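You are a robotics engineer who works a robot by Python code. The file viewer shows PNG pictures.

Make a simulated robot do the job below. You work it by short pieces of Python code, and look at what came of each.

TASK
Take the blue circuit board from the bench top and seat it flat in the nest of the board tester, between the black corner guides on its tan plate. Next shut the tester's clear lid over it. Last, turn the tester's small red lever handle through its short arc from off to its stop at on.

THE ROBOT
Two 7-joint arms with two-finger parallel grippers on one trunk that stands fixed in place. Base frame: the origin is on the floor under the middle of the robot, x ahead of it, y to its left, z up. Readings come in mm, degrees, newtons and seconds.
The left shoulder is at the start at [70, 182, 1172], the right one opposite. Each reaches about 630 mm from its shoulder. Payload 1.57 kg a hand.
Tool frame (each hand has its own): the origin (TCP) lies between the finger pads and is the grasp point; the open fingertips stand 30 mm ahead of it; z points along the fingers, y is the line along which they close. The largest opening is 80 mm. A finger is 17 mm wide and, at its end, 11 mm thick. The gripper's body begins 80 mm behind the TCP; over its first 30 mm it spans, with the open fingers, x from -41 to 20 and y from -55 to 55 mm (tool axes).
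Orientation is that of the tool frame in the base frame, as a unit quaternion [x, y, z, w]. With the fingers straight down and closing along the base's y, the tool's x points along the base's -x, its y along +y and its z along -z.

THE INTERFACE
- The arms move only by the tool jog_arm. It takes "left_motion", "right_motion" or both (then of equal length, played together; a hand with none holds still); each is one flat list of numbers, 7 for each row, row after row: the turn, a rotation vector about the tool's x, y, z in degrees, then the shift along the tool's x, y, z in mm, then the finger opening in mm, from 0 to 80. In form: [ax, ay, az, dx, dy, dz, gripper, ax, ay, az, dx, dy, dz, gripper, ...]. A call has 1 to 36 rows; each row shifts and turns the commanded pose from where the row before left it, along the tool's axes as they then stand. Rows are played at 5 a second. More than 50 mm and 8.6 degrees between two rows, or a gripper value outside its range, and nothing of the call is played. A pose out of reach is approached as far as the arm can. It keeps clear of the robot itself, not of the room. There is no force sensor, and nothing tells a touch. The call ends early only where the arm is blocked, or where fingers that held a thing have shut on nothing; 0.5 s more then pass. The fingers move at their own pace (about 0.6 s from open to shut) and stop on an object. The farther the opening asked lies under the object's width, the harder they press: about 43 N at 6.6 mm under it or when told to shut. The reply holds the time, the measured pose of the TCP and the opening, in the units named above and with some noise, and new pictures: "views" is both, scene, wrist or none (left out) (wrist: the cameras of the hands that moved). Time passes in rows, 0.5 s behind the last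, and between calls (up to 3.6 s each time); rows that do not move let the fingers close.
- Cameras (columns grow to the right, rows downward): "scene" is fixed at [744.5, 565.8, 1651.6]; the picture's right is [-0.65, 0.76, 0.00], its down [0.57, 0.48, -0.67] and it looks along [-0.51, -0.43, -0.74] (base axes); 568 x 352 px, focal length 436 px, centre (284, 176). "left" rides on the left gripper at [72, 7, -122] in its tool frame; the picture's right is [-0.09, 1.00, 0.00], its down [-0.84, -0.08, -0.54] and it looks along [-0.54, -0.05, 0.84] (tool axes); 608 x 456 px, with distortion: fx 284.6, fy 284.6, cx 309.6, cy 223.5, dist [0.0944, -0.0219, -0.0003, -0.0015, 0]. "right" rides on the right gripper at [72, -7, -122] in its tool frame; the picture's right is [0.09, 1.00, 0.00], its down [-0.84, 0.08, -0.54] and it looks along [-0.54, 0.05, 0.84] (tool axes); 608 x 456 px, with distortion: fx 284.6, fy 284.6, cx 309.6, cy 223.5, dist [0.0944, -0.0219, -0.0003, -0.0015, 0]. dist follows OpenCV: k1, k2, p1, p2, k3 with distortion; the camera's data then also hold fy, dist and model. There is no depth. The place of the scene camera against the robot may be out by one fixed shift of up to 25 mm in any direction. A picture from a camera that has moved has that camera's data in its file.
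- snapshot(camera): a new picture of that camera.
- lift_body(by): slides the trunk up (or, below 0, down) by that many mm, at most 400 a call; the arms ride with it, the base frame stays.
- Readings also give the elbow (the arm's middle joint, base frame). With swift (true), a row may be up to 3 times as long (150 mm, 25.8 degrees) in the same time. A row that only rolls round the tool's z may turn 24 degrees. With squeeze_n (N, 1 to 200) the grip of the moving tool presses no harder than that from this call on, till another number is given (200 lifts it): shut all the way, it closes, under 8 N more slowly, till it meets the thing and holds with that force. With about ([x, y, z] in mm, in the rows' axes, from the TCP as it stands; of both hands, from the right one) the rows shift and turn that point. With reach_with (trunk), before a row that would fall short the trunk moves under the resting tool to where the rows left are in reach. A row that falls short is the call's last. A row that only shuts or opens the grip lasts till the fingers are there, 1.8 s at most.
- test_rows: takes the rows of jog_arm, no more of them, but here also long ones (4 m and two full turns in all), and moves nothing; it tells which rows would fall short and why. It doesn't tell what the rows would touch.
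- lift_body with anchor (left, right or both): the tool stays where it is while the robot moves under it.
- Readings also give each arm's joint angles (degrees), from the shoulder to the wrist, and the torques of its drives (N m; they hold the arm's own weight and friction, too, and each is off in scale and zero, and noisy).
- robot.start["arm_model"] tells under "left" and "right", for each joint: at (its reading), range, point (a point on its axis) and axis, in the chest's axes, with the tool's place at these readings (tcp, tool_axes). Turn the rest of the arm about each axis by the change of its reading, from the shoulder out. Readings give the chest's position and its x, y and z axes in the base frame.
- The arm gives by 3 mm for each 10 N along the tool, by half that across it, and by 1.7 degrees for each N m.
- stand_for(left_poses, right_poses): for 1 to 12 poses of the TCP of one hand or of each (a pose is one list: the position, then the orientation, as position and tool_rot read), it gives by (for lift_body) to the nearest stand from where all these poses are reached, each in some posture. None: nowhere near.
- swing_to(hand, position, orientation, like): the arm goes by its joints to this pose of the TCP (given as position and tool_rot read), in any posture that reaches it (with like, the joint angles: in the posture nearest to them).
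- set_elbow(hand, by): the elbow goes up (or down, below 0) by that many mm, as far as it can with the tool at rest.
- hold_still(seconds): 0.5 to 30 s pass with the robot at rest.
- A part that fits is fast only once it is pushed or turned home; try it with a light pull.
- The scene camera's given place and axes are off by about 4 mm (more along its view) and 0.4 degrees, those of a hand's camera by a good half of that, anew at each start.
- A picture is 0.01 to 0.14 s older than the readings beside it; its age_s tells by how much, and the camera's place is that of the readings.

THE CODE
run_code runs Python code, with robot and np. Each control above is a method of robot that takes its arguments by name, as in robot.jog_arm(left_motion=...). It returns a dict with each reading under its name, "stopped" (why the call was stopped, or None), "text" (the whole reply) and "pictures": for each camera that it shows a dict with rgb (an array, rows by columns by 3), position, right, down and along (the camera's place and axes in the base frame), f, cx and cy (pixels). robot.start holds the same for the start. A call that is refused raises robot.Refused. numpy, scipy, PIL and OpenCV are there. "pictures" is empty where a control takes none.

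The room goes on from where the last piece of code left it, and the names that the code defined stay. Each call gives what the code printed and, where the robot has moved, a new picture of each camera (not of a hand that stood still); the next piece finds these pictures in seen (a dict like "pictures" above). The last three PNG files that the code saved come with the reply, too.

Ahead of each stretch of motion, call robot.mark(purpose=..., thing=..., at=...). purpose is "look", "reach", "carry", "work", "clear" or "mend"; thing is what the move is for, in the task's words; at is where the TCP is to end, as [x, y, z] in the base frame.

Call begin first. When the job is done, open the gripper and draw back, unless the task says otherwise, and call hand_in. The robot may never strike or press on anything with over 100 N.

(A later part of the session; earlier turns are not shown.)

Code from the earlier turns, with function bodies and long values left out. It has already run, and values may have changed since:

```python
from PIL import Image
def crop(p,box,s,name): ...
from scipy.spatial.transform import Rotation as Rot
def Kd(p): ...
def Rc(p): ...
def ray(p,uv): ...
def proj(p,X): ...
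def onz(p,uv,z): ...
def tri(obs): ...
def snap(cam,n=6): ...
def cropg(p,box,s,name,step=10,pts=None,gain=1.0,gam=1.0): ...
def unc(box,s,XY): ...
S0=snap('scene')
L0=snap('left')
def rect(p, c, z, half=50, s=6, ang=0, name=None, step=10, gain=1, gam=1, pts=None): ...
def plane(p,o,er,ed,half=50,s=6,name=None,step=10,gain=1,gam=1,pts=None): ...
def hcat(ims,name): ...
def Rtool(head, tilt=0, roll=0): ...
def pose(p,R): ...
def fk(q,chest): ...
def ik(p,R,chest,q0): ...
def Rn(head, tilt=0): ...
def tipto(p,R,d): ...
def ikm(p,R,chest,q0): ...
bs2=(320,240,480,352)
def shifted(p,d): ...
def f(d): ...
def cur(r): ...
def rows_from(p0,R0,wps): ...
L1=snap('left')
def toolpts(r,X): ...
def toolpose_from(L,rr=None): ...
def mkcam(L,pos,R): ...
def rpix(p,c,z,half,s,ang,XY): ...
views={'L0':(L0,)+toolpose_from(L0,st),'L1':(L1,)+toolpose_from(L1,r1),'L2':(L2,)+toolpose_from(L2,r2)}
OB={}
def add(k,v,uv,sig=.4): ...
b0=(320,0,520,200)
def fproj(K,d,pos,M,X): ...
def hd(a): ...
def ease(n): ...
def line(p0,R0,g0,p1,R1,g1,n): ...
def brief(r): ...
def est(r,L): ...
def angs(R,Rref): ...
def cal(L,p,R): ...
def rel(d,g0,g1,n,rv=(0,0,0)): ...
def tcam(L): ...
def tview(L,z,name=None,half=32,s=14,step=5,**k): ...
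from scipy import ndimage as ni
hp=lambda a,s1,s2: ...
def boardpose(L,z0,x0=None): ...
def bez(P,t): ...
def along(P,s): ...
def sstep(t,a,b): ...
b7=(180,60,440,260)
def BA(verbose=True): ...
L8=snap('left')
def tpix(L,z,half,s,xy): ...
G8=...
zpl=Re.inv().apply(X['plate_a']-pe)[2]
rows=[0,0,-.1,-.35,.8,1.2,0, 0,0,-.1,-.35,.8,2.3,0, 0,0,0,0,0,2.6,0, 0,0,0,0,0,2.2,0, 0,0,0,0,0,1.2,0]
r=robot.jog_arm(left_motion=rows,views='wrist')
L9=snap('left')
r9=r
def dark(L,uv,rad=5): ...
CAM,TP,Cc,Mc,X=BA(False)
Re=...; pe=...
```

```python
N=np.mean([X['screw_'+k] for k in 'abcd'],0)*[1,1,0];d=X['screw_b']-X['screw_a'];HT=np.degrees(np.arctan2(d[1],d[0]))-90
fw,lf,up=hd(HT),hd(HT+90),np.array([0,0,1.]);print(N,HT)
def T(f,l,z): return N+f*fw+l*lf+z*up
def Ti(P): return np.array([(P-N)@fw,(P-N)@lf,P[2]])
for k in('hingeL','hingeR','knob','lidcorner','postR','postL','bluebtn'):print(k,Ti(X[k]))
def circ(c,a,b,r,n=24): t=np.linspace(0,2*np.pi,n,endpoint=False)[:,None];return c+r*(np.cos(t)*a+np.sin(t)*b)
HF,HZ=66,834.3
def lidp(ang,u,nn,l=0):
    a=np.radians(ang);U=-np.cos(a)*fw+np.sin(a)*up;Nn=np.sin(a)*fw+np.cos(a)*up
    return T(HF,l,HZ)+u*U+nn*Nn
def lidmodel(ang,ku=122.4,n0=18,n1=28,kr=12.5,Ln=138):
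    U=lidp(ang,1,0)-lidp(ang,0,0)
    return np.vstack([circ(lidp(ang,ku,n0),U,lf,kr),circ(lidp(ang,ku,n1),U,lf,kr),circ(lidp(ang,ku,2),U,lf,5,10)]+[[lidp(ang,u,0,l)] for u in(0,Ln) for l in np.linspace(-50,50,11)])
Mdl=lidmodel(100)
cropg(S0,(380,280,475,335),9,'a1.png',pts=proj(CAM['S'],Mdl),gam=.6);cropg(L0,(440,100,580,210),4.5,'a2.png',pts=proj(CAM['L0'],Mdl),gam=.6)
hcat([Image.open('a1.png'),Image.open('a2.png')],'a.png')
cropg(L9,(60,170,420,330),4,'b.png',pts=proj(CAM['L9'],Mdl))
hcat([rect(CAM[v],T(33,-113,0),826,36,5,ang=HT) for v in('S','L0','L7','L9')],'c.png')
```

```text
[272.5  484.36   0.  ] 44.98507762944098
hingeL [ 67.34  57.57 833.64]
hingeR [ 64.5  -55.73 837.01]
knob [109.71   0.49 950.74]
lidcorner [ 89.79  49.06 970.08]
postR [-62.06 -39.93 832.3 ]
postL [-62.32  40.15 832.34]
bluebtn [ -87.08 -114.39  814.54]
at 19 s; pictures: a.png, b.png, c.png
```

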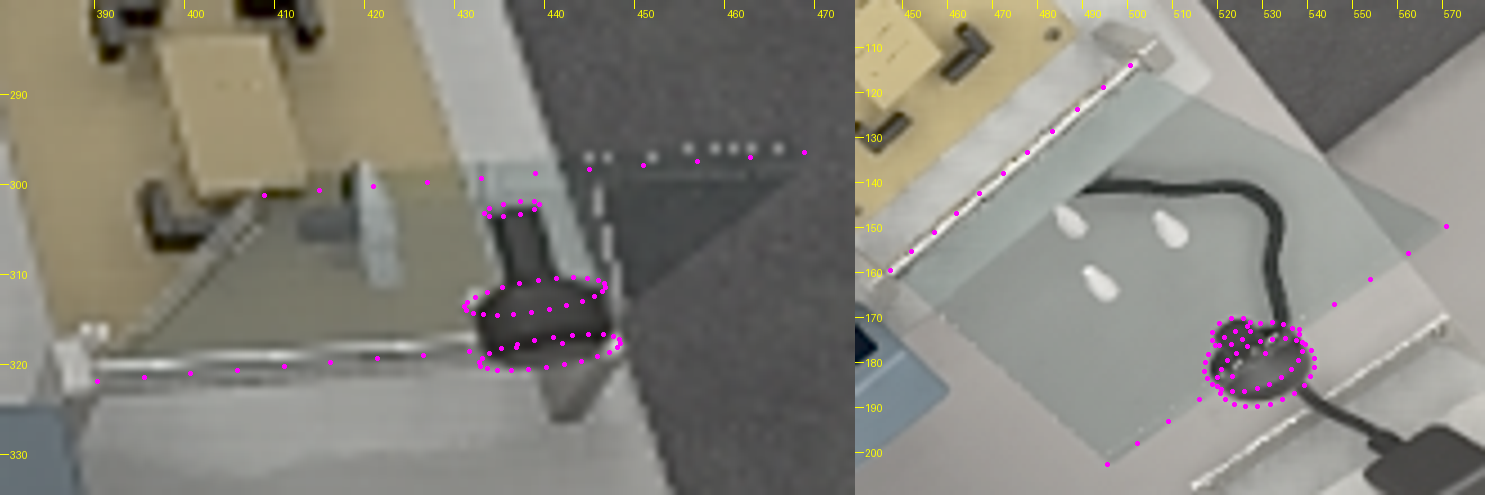

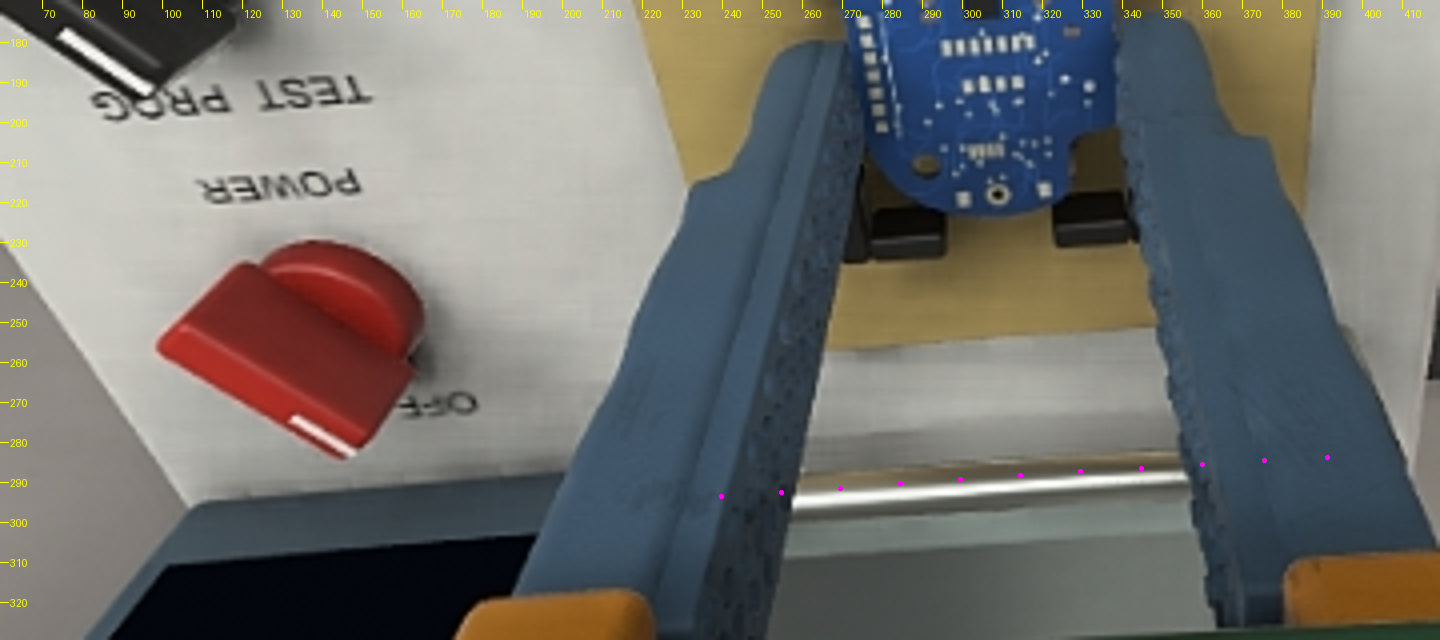

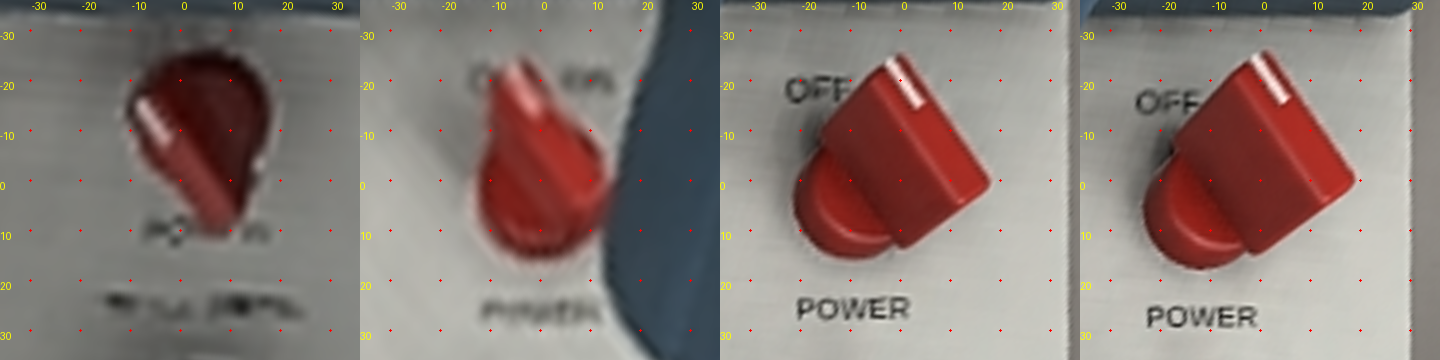

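```python
HZ=835.6;KU,KN=121.,22.5;TAU=22
def trap(n,a,b,ramp=3):
    v=np.zeros(n);k=np.arange(b-a)+.5;v[a:b]=np.minimum(1,np.minimum(k,(b-a)-k)/ramp);return np.cumsum(v)/v.sum()
Rk=Rn(HT,TAU);GP=np.array([-4,0,20.])
kn=lidp(100,KU,KN);print(kn,Ti(kn))
pg=kn-Rk.apply(GP);pre=pg-Rk.apply([0,0,30])
pc=np.array([272.9,485.5,846.5]);Rcur=TP['L9'][1]
n=30
tip0=pc+Rcur.apply([0,0,30]);tip1=pre+Rk.apply([0,0,30])
TT=along([tip0,tip0+110*up,T(5,0,1010),T(70,0,1010),tip1-Rk.apply([0,0,35]),tip1],trap(n,0,n,4))
ph=-180*trap(n,4,29,3);ta=TAU*trap(n,4,24,4)
wps=[(pc,Rcur,46)]
for tp_,a,b in zip(TT,ph,ta):
    R=Rtool(HT,b)*Rot.from_euler('z',a,degrees=True);wps.append((tp_-R.apply([0,0,30]),R,46))
q=np.array(r9['left_joint angles']);ch=np.array([1.5,0,1042])
lidpts=np.array([lidp(100,u,nn,l) for u in np.linspace(0,138,47) for nn in(-3,3) for l in np.linspace(-50,50,34)]+[lidp(100,u,-18,l) for u in(50,65,80) for l in(-12,0,12)])
def boxd(P,lo,hi): return np.linalg.norm(np.maximum(0,np.maximum(np.array(lo)-P,P-np.array(hi))),axis=1).min()
for p,R,g in wps+[(pg,Rk,46)]:
    q,e=ikm(p,R,ch,q);Pl=R.inv().apply(lidpts-p)
    print(Ti(p+R.apply([0,0,30])).round(),q.round(),round(e,1),[round(boxd(Pl,*b)) for b in(([-8.5,-40,-80],[8.5,40,30]),([-45,-60,-200],[45,60,-80]),([40,-25,-160],[105,35,-100]))])
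rows=rows_from(pc,Rcur,wps);A=np.array(rows).reshape(-1,7);print(np.linalg.norm(A[:,:3],axis=1).max())
print(robot.test_rows(left_motion=rows)['text'])
w2=wps[::2]+[(pg,Rk,46)]+[(lidp(a,KU,KN)-Rk.apply(GP),Rk,20) for a in range(90,-1,-10)]
print(robot.test_rows(left_motion=rows_from(pc,Rcur,w2))['text'])
for p,R,g in w2[-10:]:
    q,e=ikm(p,R,ch,q);print(q.round(),round(e,1))
```

```text
[349.71 561.53 950.85] [109.17  -0.   950.85]
[  1.   0. 817.] [  83.   91.  -79.   72.  -91.   94. -154.] 0.0 [47, 18, 105]
[  1.   0. 818.] [  71.   91.  -67.   72.  -91.   94. -153.] 0.0 [47, 19, 106]
[  1.   0. 822.] [  63.   91.  -58.   72.  -91.   95. -153.] 0.0 [47, 21, 107]
[  1.   0. 828.] [  56.   91.  -49.   72.  -92.   96. -154.] 0.0 [47, 26, 109]
[  1.   0. 837.] [  56.   90.  -46.   72.  -93.   99. -154.] 0.0 [47, 33, 112]
[  1.   0. 847.] [  64.   90.  -51.   71.  -94.  102. -152.] 0.0 [47, 37, 117]
[  2.   0. 857.] [  73.   89.  -57.   72.  -95.  104. -148.] 0.0 [46, 35, 122]
[  2.   0. 867.] [  79.   90.  -61.   72.  -96.  106. -141.] 0.0 [43, 32, 125]
[  2.   0. 877.] [  79.   90.  -58.   74.  -97.  108. -132.] 0.0 [39, 32, 124]
[  3.   0. 887.] [  69.   90.  -46.   75.  -98.  109. -123.] 0.0 [33, 38, 124]
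[  4.   0. 897.] [   9.  115.  -19.   76.  -66.   84. -118.] 0.0 [29, 47, 124]
[  5.   0. 907.] [  10.  118.  -20.   77.  -64.   82. -111.] 0.0 [24, 57, 125]
[  7.   0. 917.] [  11.  120.  -20.   78.  -64.   82. -102.] 0.0 [20, 68, 126]
[  9.   0. 926.] [ 12. 120. -20.  78. -64.  82. -94.] 0.0 [21, 79, 128]
[ 11.   0. 936.] [ 13. 121. -19.  78. -64.  83. -85.] 0.0 [29, 90, 131]
[ 14.   0. 946.] [ 14. 122. -18.  78. -65.  84. -77.] 0.0 [30, 100, 135]
[ 17.   0. 955.] [ 14. 122. -17.  77. -66.  84. -69.] 0.0 [29, 111, 139]
[ 22.   0. 964.] [ 14. 122. -15.  76. -66.  85. -61.] 0.0 [26, 120, 144]
[ 27.   0. 973.] [ 13. 122. -13.  75. -67.  85. -53.] 0.0 [25, 128, 149]
[ 33.   0. 981.] [ 12. 123. -11.  73. -67.  85. -46.] 0.0 [26, 135, 155]
[ 40.   0. 988.] [ 10. 123.  -9.  71. -68.  85. -38.] 0.0 [30, 140, 160]
[ 48.   0. 993.] [  8. 122.  -6.  68. -68.  85. -31.] 0.0 [33, 143, 163]
[ 58.   0. 997.] [  4. 122.  -3.  64. -68.  85. -25.] 0.0 [34, 144, 164]
[ 68.   0. 998.] [ -1. 122.   0.  59. -68.  84. -19.] 0.0 [32, 142, 162]
[ 78.   0. 997.] [ -7. 122.   4.  54. -68.  84. -13.] 0.0 [27, 137, 158]
[ 87.   0. 994.] [-13. 122.   8.  49. -67.  84.  -7.] 0.0 [20, 130, 154]
[ 95.   0. 988.] [-18. 122.  11.  45. -66.  83.  -1.] 0.0 [12, 122, 149]
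[100.   0. 981.] [-21. 122.  12.  43. -65.  82.   5.] 0.0 [5, 113, 143]
[103.   0. 975.] [-22. 121.  13.  42. -65.  81.   8.] 0.0 [2, 107, 139]
[105.   0. 972.] [-23. 121.  13.  42. -65.  81.  10.] 0.0 [3, 103, 136]
[105.  -0. 971.] [-23. 121.  13.  42. -65.  80.  10.] 0.0 [3, 102, 135]
[117.   0. 943.] [-29. 119.  13.  41. -62.  76.   9.] 0.0 [3, 72, 108]
8.296358229684015
every row is in reach
every row is in reach
[-12. 117.   4.  56. -70.  76.  17.] 0.0
[  3. 117.  -7.  68. -72.  77.  23.] 0.0
[ 16. 118. -17.  79. -74.  77.  28.] 0.0
[ 28. 119. -25.  89. -77.  77.  32.] 0.0
[ 38. 120. -33.  97. -79.  77.  37.] 0.0
[ 47. 121. -41. 105. -82.  78.  40.] 0.0
[ 56. 122. -49. 112. -85.  77.  44.] 0.0
[ 62. 123. -56. 118. -88.  76.  46.] 0.0
[ 67. 124. -64. 122. -92.  74.  49.] 0.0
[ 70. 124. -71. 125. -97.  71.  51.] 0.0
at 19 s; pictures: scene
```

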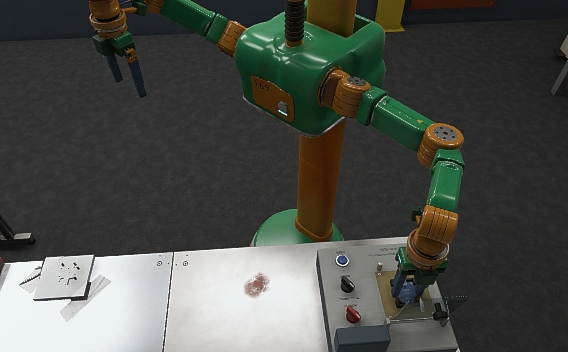

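```python
robot.mark(purpose='clear',thing='blue circuit board',at=[273,485.5,880])
r=robot.jog_arm(left_motion=[0,0,0,0,0,0,46]+rel((0,0,-34),46,46,5),views='wrist');brief(r)
L10=snap('left');r10=r;views['L10']=(L10,)+est(r,L10);print(views['L10'][1],angs(views['L10'][2],Rtool(HT)))
for k in('screw_a','screw_b'): add(k,'L10',dark(L10,proj(cal(*views['L10']),X[k])),.15)
CAM,TP,Cc,Mc,X=BA(False)
x,res=boardpose(L10,62,[2,0,62,0,0,0]);pe,Re=TP['L10'];print(x,res,pe+Re.apply(x[:3]),angs(Re*Rot.from_rotvec(x[3:],degrees=True),Rtool(HT)))
x,res=boardpose(L9,31);pe9,Re9=TP['L9'];print(pe9+Re9.apply(x[:3]))
rect(CAM['L10'],N,820,40,11,ang=HT,name='a.png',gam=.7,step=5)
```

```text
{'stopped': None, 'time_s': 20.8, 'left_position': [274.4, 484.6, 879.9], 'left_tool_rot': [-0.381, 0.925, -0.003, 0.0], 'left_gripper_width': 46.1, 'left_joint angles': [109.1, 90.0, -95.5, 71.8, -94.0, 102.7, -153.8], 'left_joint torques': [3.9, -1.37, 2.91, 0.23, -0.04, 0.01, -0.01], 'chest position': [1.0, 0.9, 1042.3]}
[273.84 484.59 879.81] [0.28 0.11 0.19]
[ 1.94  1.81 60.03 -0.21 -0.02  0.02] 9.295954261713485 [271.24 484.14 819.84] [0.07 0.09 0.23]
[271.48 484.33 817.96]
at 21 s; pictures: scene, left, a.png
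```

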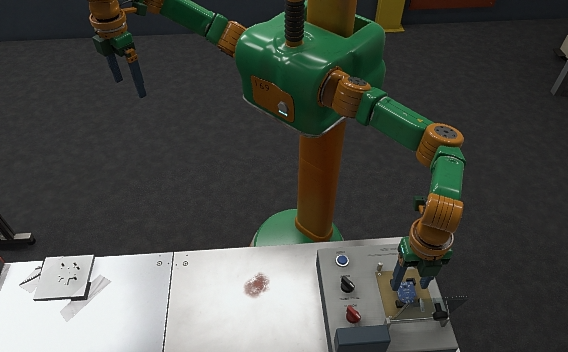

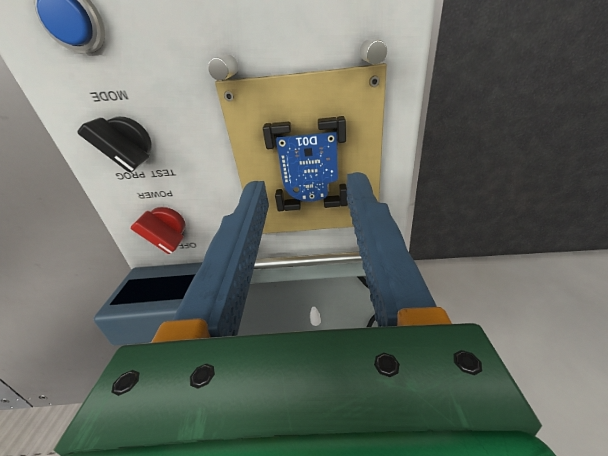

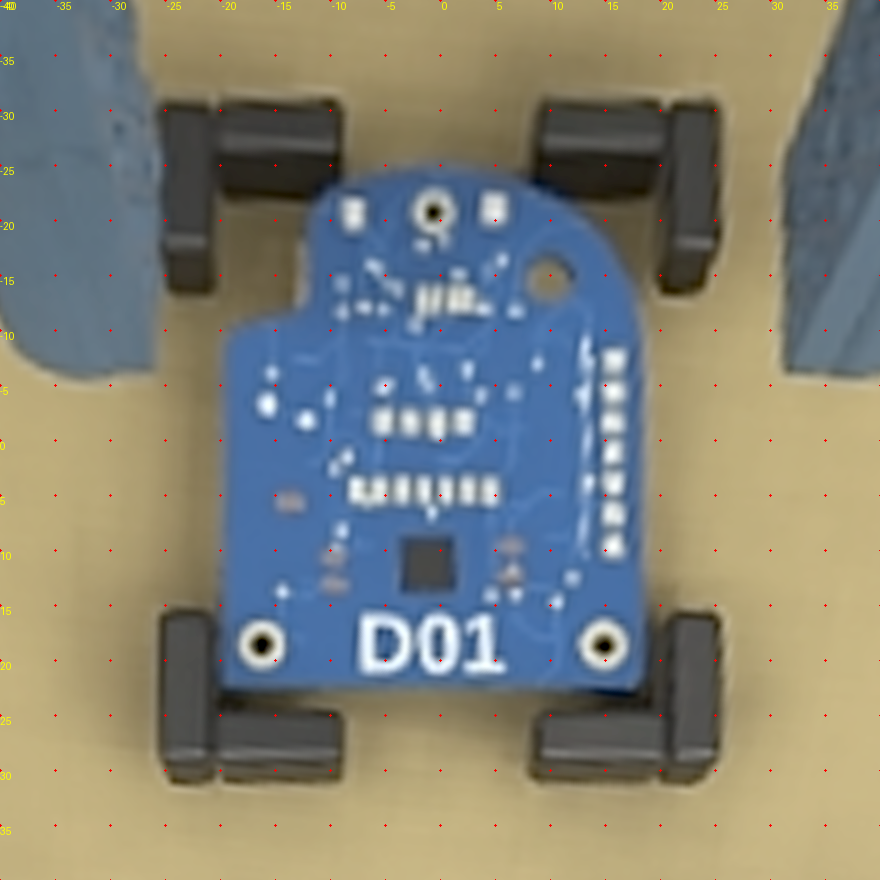

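```python
S10=snap('scene')
for v in('L7','L8','L9','L10'):
    pe,Re=TP[v];print(v,pe,views[v][1],[np.round(proj(CAM[v],X[k])-OB[k][v][0],2) for k in('screw_a','screw_b')])
hcat([rect(CAM[v],N,820,34,7,ang=HT,gam=.6,step=5) for v in('L9','L10')]+[rect(dict(CAM['S'],rgb=S10['rgb']),N,820,34,7,ang=HT,gam=.6,step=5)],'a.png')
hcat([rect(CAM[v],N,820,36,6.5,ang=HT,gam=.6,step=5) for v in('S','L0','L1')],'b.png')
cropg(L1,(205,292,270,340),20,'c.png',gam=.6,step=5)
```

```text
L7 [269.15 485.79 883.66] [268.65 485.67 883.45] [array([ 0.01, -0.02]), array([ 0.  , -0.06])]
L8 [273.88 483.84 855.74] [273.92 483.29 855.59] [array([-0.02,  0.08]), array([0.02, 0.02])]
L9 [272.86 485.7  848.3 ] [273.2  485.93 848.95] [array([ 0.05, -0.  ]), array([-0.05, -0.03])]
L10 [273.76 484.52 879.88] [273.84 484.59 879.81] [array([-0.02, -0.07]), array([0.02, 0.07])]
at 21 s; pictures: a.png, b.png, c.png
```

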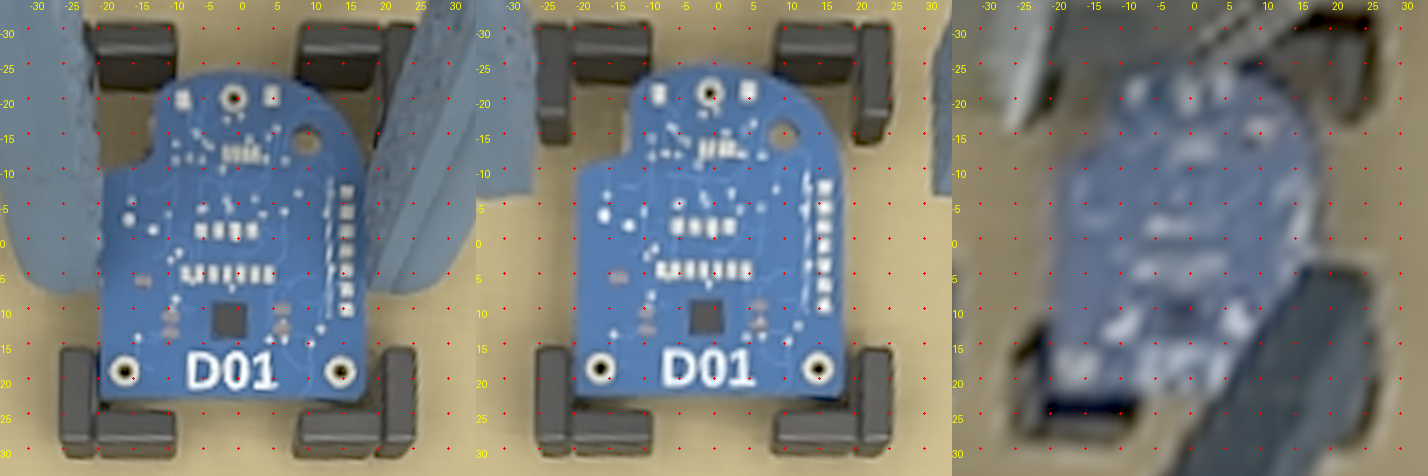

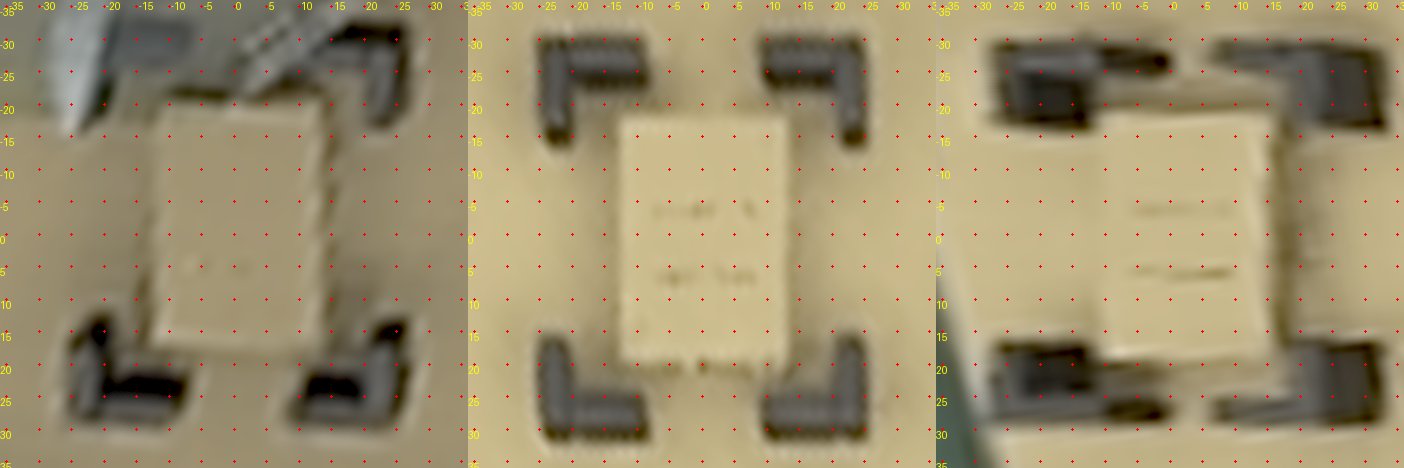

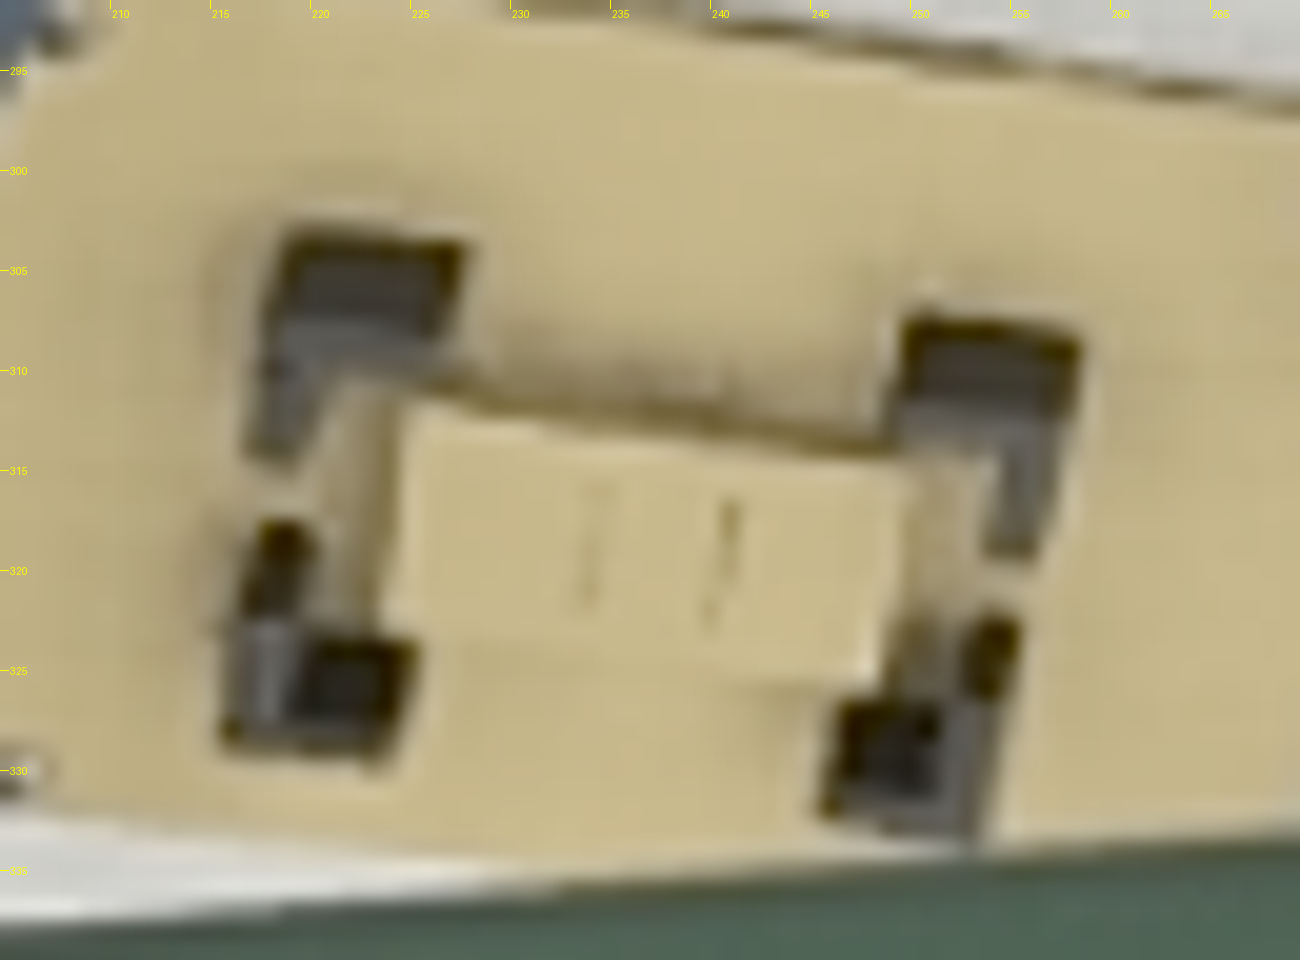

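```python
pc,Rcur=TP['L10'];n=26
pre=pg-Rk.apply([-2,0,42])
tip0=pc+Rcur.apply([0,0,30]);tip1=pre+Rk.apply([0,0,30])
TT=along([tip0,tip0+85*up,T(5,0,1005),T(65,0,1010),tip1-Rk.apply([0,0,22]),tip1],trap(n,0,n,3))
ph=-180*trap(n,1,26,3);ta=TAU*trap(n,1,21,4)
dR=(Rtool(HT).inv()*Rcur).as_rotvec();wps=[]
for tp_,a,b in zip(TT,ph,ta):
    R=Rtool(HT,b)*Rot.from_rotvec(dR*(1+a/180))*Rot.from_euler('z',a,degrees=True);wps.append((tp_-R.apply([0,0,30]),R,46))
cl=np.array([[boxd(R.inv().apply(lidpts-p),*b) for b in(([-8.5,-40,-80],[8.5,40,30]),([-45,-60,-200],[45,60,-80]),([40,-25,-160],[105,35,-100]))] for p,R,g in wps]);print(cl.T.round())
rows=rows_from(pc,Rcur,wps);tr=robot.test_rows(left_motion=rows)['text'];print(tr)
if 'every row' in tr and cl.min()>7:
    robot.mark(purpose='reach',thing="tester's clear lid",at=[float(v) for v in pg])
    r=robot.jog_arm(left_motion=rows,views='wrist');brief(r)
    L11=snap('left');r11=r;views['L11']=(L11,)+est(r,L11);print(pre,views['L11'][1],angs(views['L11'][2],Rk))
    cropg(L11,(160,90,460,330),4.5,'a.png',pts=proj(cal(*views['L11']),lidmodel(100,KU,18,27,11,136.5)),gam=.7)
```

```text
[[ 47.  47.  46.  44.  40.  35.  31.  27.  23.  27.  34.  32.  31.  29.  27.  29.  32.  34.  35.  33.  30.  25.  18.  12.  10.   9.]
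 [ 38.  39.  37.  35.  37.  44.  53.  63.  73.  84.  95. 105. 115. 123. 131. 137. 142. 144. 145. 143. 140. 135. 128. 120. 116. 114.]
 [119. 122. 127. 127. 127. 127. 128. 129. 131. 133. 136. 139. 144. 148. 153. 157. 162. 165. 165. 163. 161. 158. 155. 151. 147. 146.]]
every row is in reach
{'stopped': None, 'time_s': 27.3, 'left_position': [336.0, 550.9, 1012.0], 'left_tool_rot': [0.906, 0.378, 0.175, -0.076], 'left_gripper_width': 46.1, 'left_joint angles': [137.5, 68.6, -108.3, 41.2, -105.1, 97.8, 10.7], 'left_joint torques': [4.12, -4.46, 1.77, 1.29, -0.01, -0.31, 0.02], 'chest position': [2.3, 1.9, 1043.3]}
[ 337.22  549.05 1010.59] [ 335.89  551.24 1011.72] [ 0.35  0.05 -0.1 ]
at 27 s; pictures: scene, left, a.png
```

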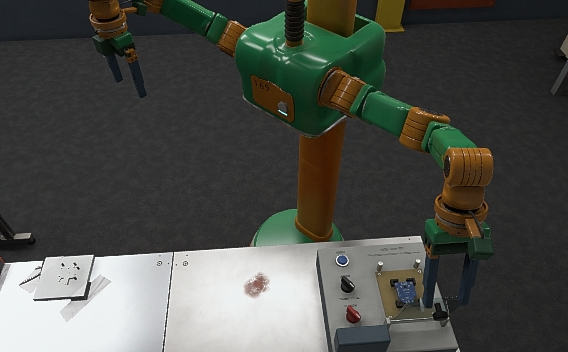

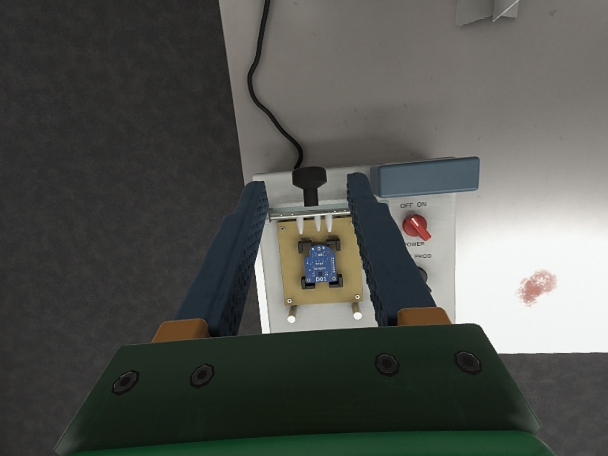

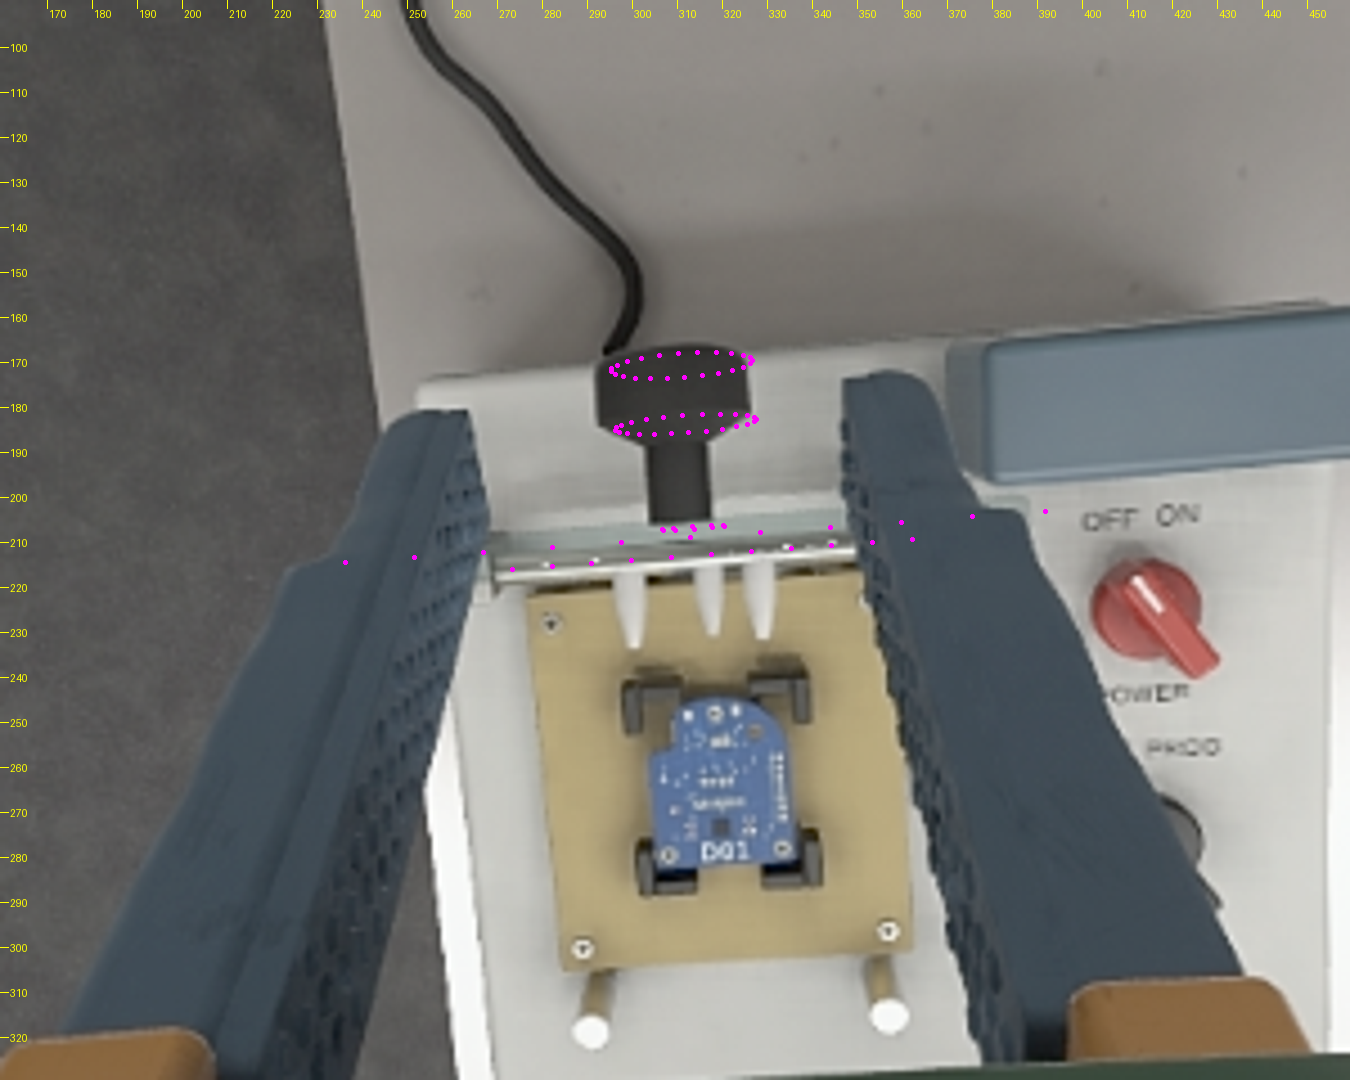

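```python
b11=(160,90,460,330)
for k,xy in {'screw_a':(888.5,931),'screw_b':(583,948),'screw_d':(551,623),'postR':(889,1016),'postL':(591,1032)}.items(): add(k,'L11',unc(b11,4.5,xy),.25)
add('knob','L11',unc(b11,4.5,(673,394)),.5)
for k,(a,b) in {'n1':((262,645),(668.5,855)),'n2':((604,645),(783,848.5)),'n3':((433,212),(715.5,713.5))}.items():
    add(k,'L10',rpix(CAM['L10'],N,820,40,11,HT,a),.2);add(k,'L11',unc(b11,4.5,b),.2)
for k,(a,b) in {'pin1':((1126,886),(635,646)),'pin2':((1030,960),(763,637)),'pin3':((992,878),(713,633))}.items():
    add(k,'L0',unc(b0,6,a),.7);add(k,'L11',unc(b11,4.5,b),.4)
add('mark','L11',unc(b11,4.5,(1149,593)),.4);add('mark','L9',unc((60,170),4,(323,436)),.4);add('mark','S',unc(bs2,8,(304,606)),.4)
CAM,TP,Cc,Mc,X=BA(False)
for k in('screw_a','screw_b','screw_c','screw_d','ped_a','knob','n1','n2','n3','postL','postR','pin1','pin2','pin3','mark','lidcorner'):print(k,Ti(X[k]),{v:np.round(proj(CAM[v],X[k])-o[0],1).tolist() for v,o in OB[k].items()})
pe,Re=TP['L11'];print(pe,Re.inv().apply(X['knob']-pe))
rod=np.array([T(HF,l,HZ) for l in np.linspace(-50,50,11)])
cropg(L11,(260,160,360,240),9,'a1.png',pts=proj(CAM['L11'],rod),gam=.6,step=5);cropg(L9,(270,270,330,320),9,'a2.png',pts=proj(CAM['L9'],rod),step=5)
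hcat([Image.open('a1.png'),Image.open('a2.png')],'a.png')
hcat([rect(CAM[v],T(33,-113,0),X['mark'][2],30,8,ang=HT,step=5) for v in('L9','L11')]+[rect(CAM['L11'],T(33,-113,0),810,30,8,ang=HT,step=5)],'b.png')
```

```text
screw_a [-47.03 -42.74 814.14] {'S': [-0.2, 0.1], 'L0': [0.1, 0.2], 'L1': [0.1, 0.0], 'L7': [0.0, -0.0], 'L8': [-0.0, 0.1], 'L9': [0.0, -0.0], 'L10': [-0.0, -0.1], 'L11': [0.1, -0.2]}
screw_b [-47.14  43.69 814.09] {'S': [0.0, -0.0], 'L0': [0.2, -0.1], 'L7': [-0.0, -0.1], 'L8': [0.0, 0.0], 'L9': [-0.0, -0.0], 'L10': [0.0, 0.1], 'L11': [-0.1, -0.0]}
screw_c [ 46.7  -42.65 814.06] {'S': [-0.3, 0.1], 'L0': [0.2, 0.1], 'L1': [0.1, 0.2]}
screw_d [ 46.95  43.6  814.  ] {'L0': [0.4, 0.1], 'L1': [-0.0, 0.3], 'L11': [0.1, 0.1]}
ped_a [-19.06 -12.39 817.99] {'S': [-0.3, 0.3], 'L0': [-0.0, 0.1], 'L1': [0.8, 0.9], 'L7': [-0.0, 0.0]}
knob [109.61   0.67 951.13] {'S': [0.1, -0.1], 'L0': [-0.2, 0.2], 'L11': [-0.2, -0.0]}
n1 [-18.82  16.61 819.98] {'L10': [0.1, -0.0], 'L11': [0.1, -0.0]}
n2 [-18.84 -14.57 820.14] {'L10': [-0.0, -0.0], 'L11': [-0.1, -0.0]}
n3 [ 20.46   1.03 820.3 ] {'L10': [-0.0, 0.0], 'L11': [-0.0, -0.0]}
postL [-62.52  40.58 832.61] {'S': [-0.1, -0.1], 'L0': [-1.6, -0.5], 'L7': [0.4, 0.6], 'L11': [0.1, 0.1]}
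postR [-62.28 -39.57 832.61] {'L0': [-0.1, -0.2], 'S': [0.1, 0.1], 'L1': [-0.1, 0.2], 'L7': [-0.0, 0.3], 'L8': [0.0, -0.3], 'L11': [0.1, -0.1]}
pin1 [ 63.05  12.54 920.02] {'L0': [-0.1, 0.2], 'L11': [-0.0, 0.0]}
pin2 [ 62.98 -11.39 919.53] {'L0': [0.0, -0.0], 'L11': [0.0, -0.0]}
pin3 [ 57.65  -1.5  888.85] {'L0': [0.0, -0.0], 'L11': [0.0, -0.0]}
mark [  47.56 -109.04  832.58] {'L11': [0.2, 0.3], 'L9': [0.1, 0.0], 'S': [-0.1, 0.2]}
lidcorner [ 89.65  49.52 970.35] {'S': [0.2, -0.0], 'L0': [-0.1, 0.0]}
[ 336.46  550.67 1011.69] [-6.53  1.35 62.68]
at 27 s; pictures: a2.png, a.png, b.png
```

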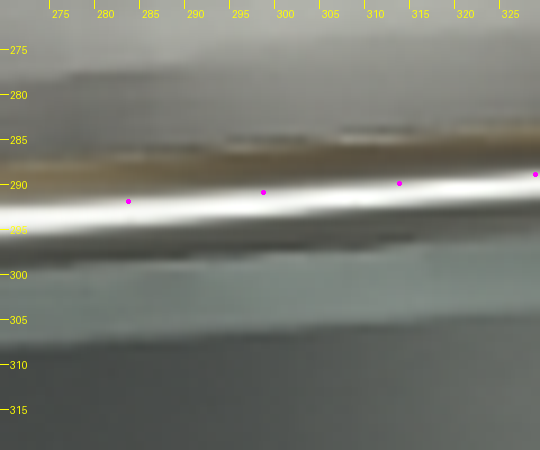

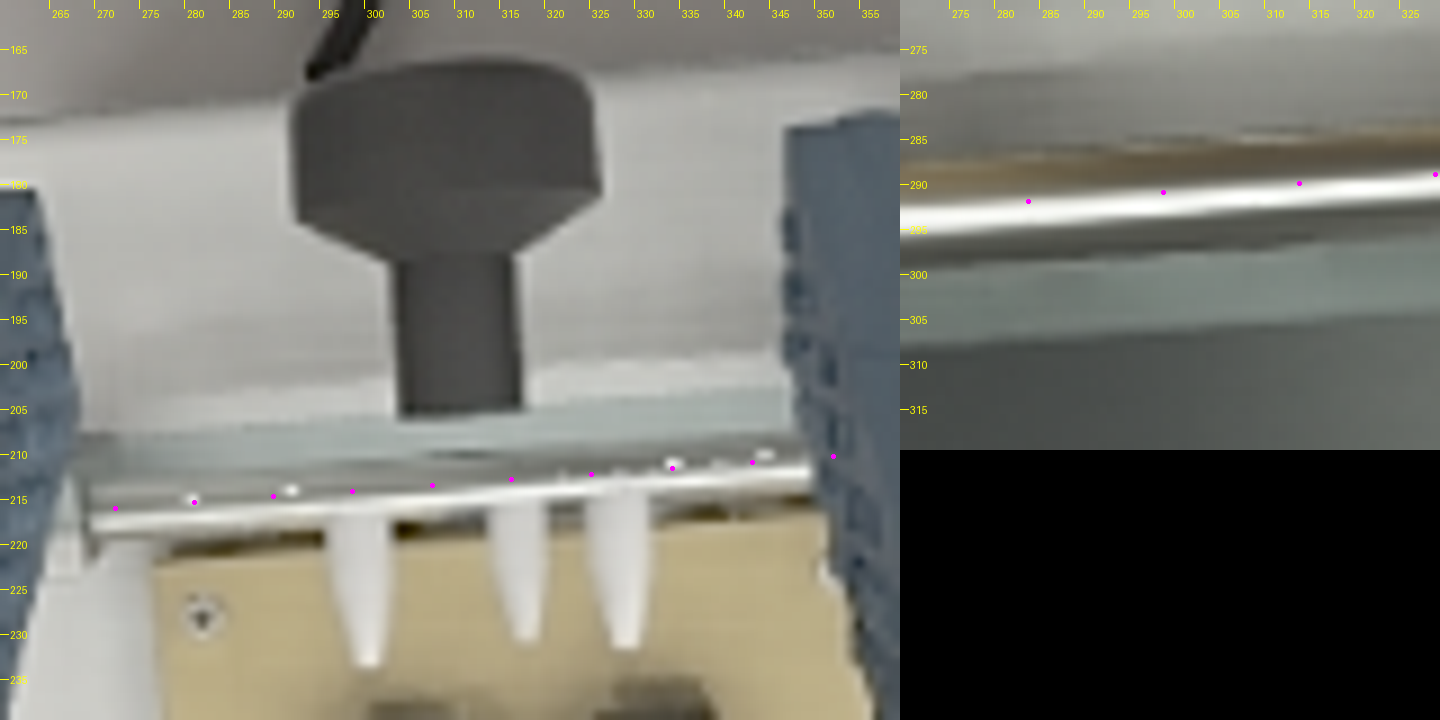

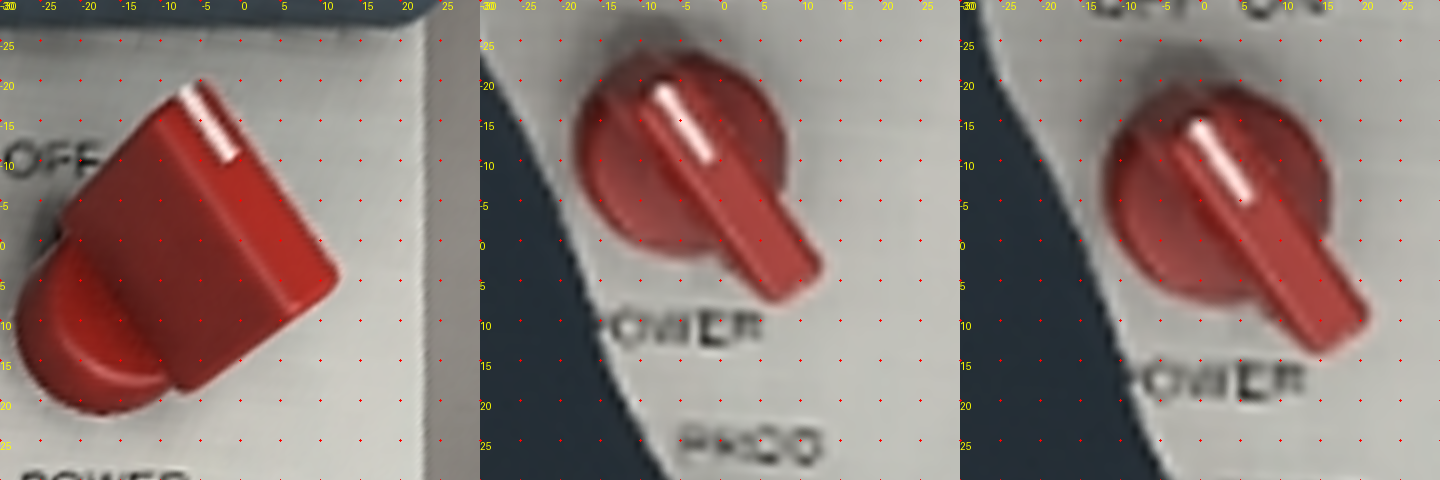

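```python
robot.mark(purpose='reach',thing="tester's clear lid",at=[float(v) for v in pe+Re.apply([-3,1.2,43.5])])
r=robot.jog_arm(left_motion=rel((-3,1.2,43.5),46,34,6)+[0,0,0,0,0,0,0],views='wrist',squeeze_n=9);brief(r)
L12=snap('left');r12=r;views['L12']=(L12,)+est(r,L12);pe,Re=views['L12'][1:];print(pe,angs(Re,Rk),Re.inv().apply(X['knob']-pe))
cropg(L12,(200,120,420,300),6,'a.png',pts=proj(cal(*views['L12']),lidmodel(100,121.3,19,27,12,136.5)+.6*lf),gam=.6)
```

```text
{'stopped': None, 'time_s': 30.2, 'left_position': [346.9, 560.3, 969.6], 'left_tool_rot': [0.906, 0.377, 0.174, -0.076], 'left_gripper_width': 23.4, 'left_joint angles': [129.4, 71.7, -108.2, 42.9, -101.8, 90.4, 12.1], 'left_joint torques': [5.36, -3.98, 2.32, 0.97, -0.19, -0.47, 0.03], 'chest position': [2.7, 2.1, 1043.2]}
[346.83 560.19 969.56] [ 0.43 -0.22  0.  ] [-3.66  0.55 18.38]
at 30 s; pictures: scene, left, a.png
```

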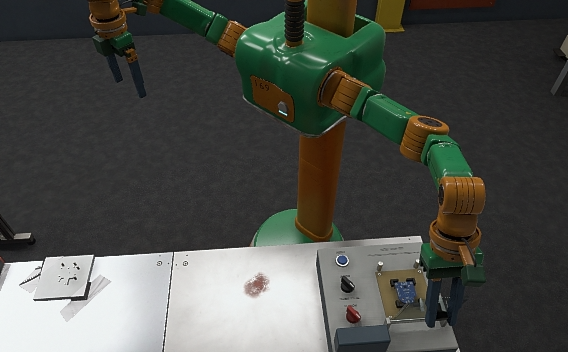

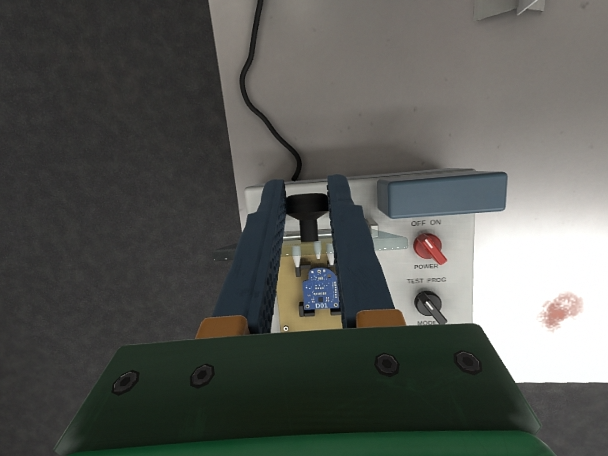

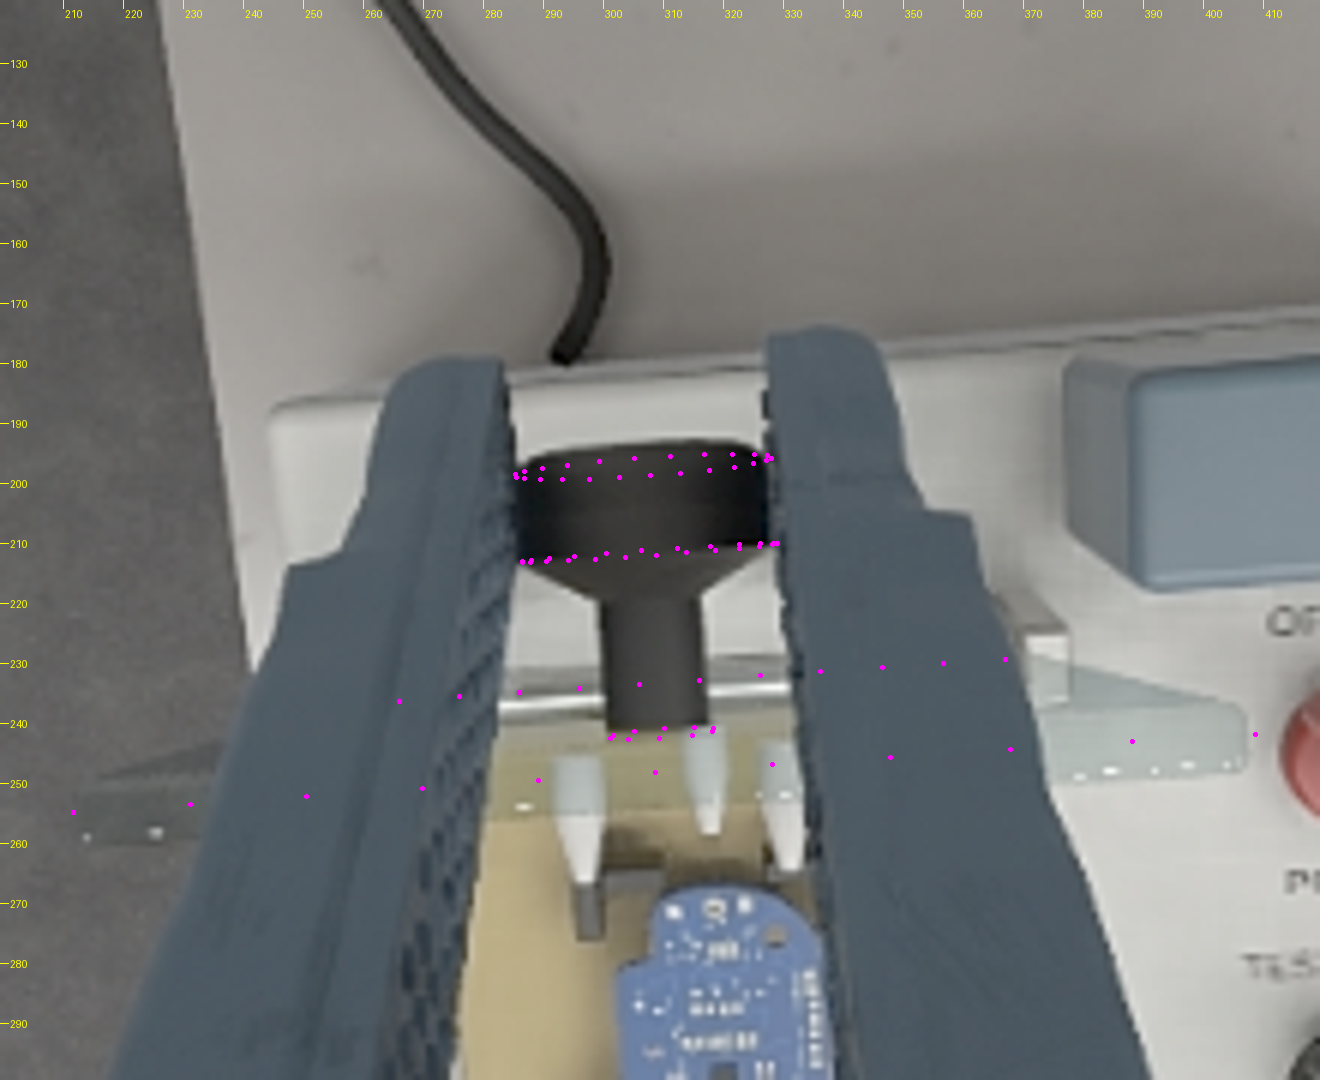

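```python
kt=Ti(X['knob']);a=np.radians(100);KU=-(kt[0]-HF)*np.cos(a)+(kt[2]-HZ)*np.sin(a);KN=(kt[0]-HF)*np.sin(a)+(kt[2]-HZ)*np.cos(a);print(KU,KN)
P12,R12=pe.copy(),Re
def arcp(a): return P12+lidp(a,KU,KN)-lidp(100,KU,KN)
n=12;wps=[(arcp(100-60*s),R12,0) for s in trap(n,0,n,3)]
robot.mark(purpose='work',thing="tester's clear lid",at=[float(v) for v in arcp(0)])
r=robot.jog_arm(left_motion=rows_from(P12,R12,wps),views='wrist');brief(r)
L13=snap('left');r13=r;V13=(L13,)+est(r,L13);pe,Re=V13[1:];print(Ti(pe),Ti(arcp(40)),angs(Re,Rk))
cropg(L13,(170,70,450,330),4.5,'a.png',pts=proj(cal(*V13),lidmodel(40,121.3,19,27,12,136.5)+.6*lf),gam=.6)
```

```text
121.3513204870396 22.8855664462888
{'stopped': None, 'time_s': 32.9, 'left_position': [262.8, 474.6, 949.2], 'left_tool_rot': [0.906, 0.378, 0.175, -0.078], 'left_gripper_width': 23.4, 'left_joint angles': [139.9, 105.1, -99.4, 106.8, -109.2, 114.5, 37.7], 'left_joint torques': [2.84, -4.59, 3.57, 0.86, -0.05, 0.37, 0.02], 'chest position': [4.5, 2.4, 1043.1]}
[-13.9    0.66 948.54] [-15.68   1.09 949.56] [ 0.6   0.08 -0.19]
at 33 s; pictures: scene, left, a.png
```

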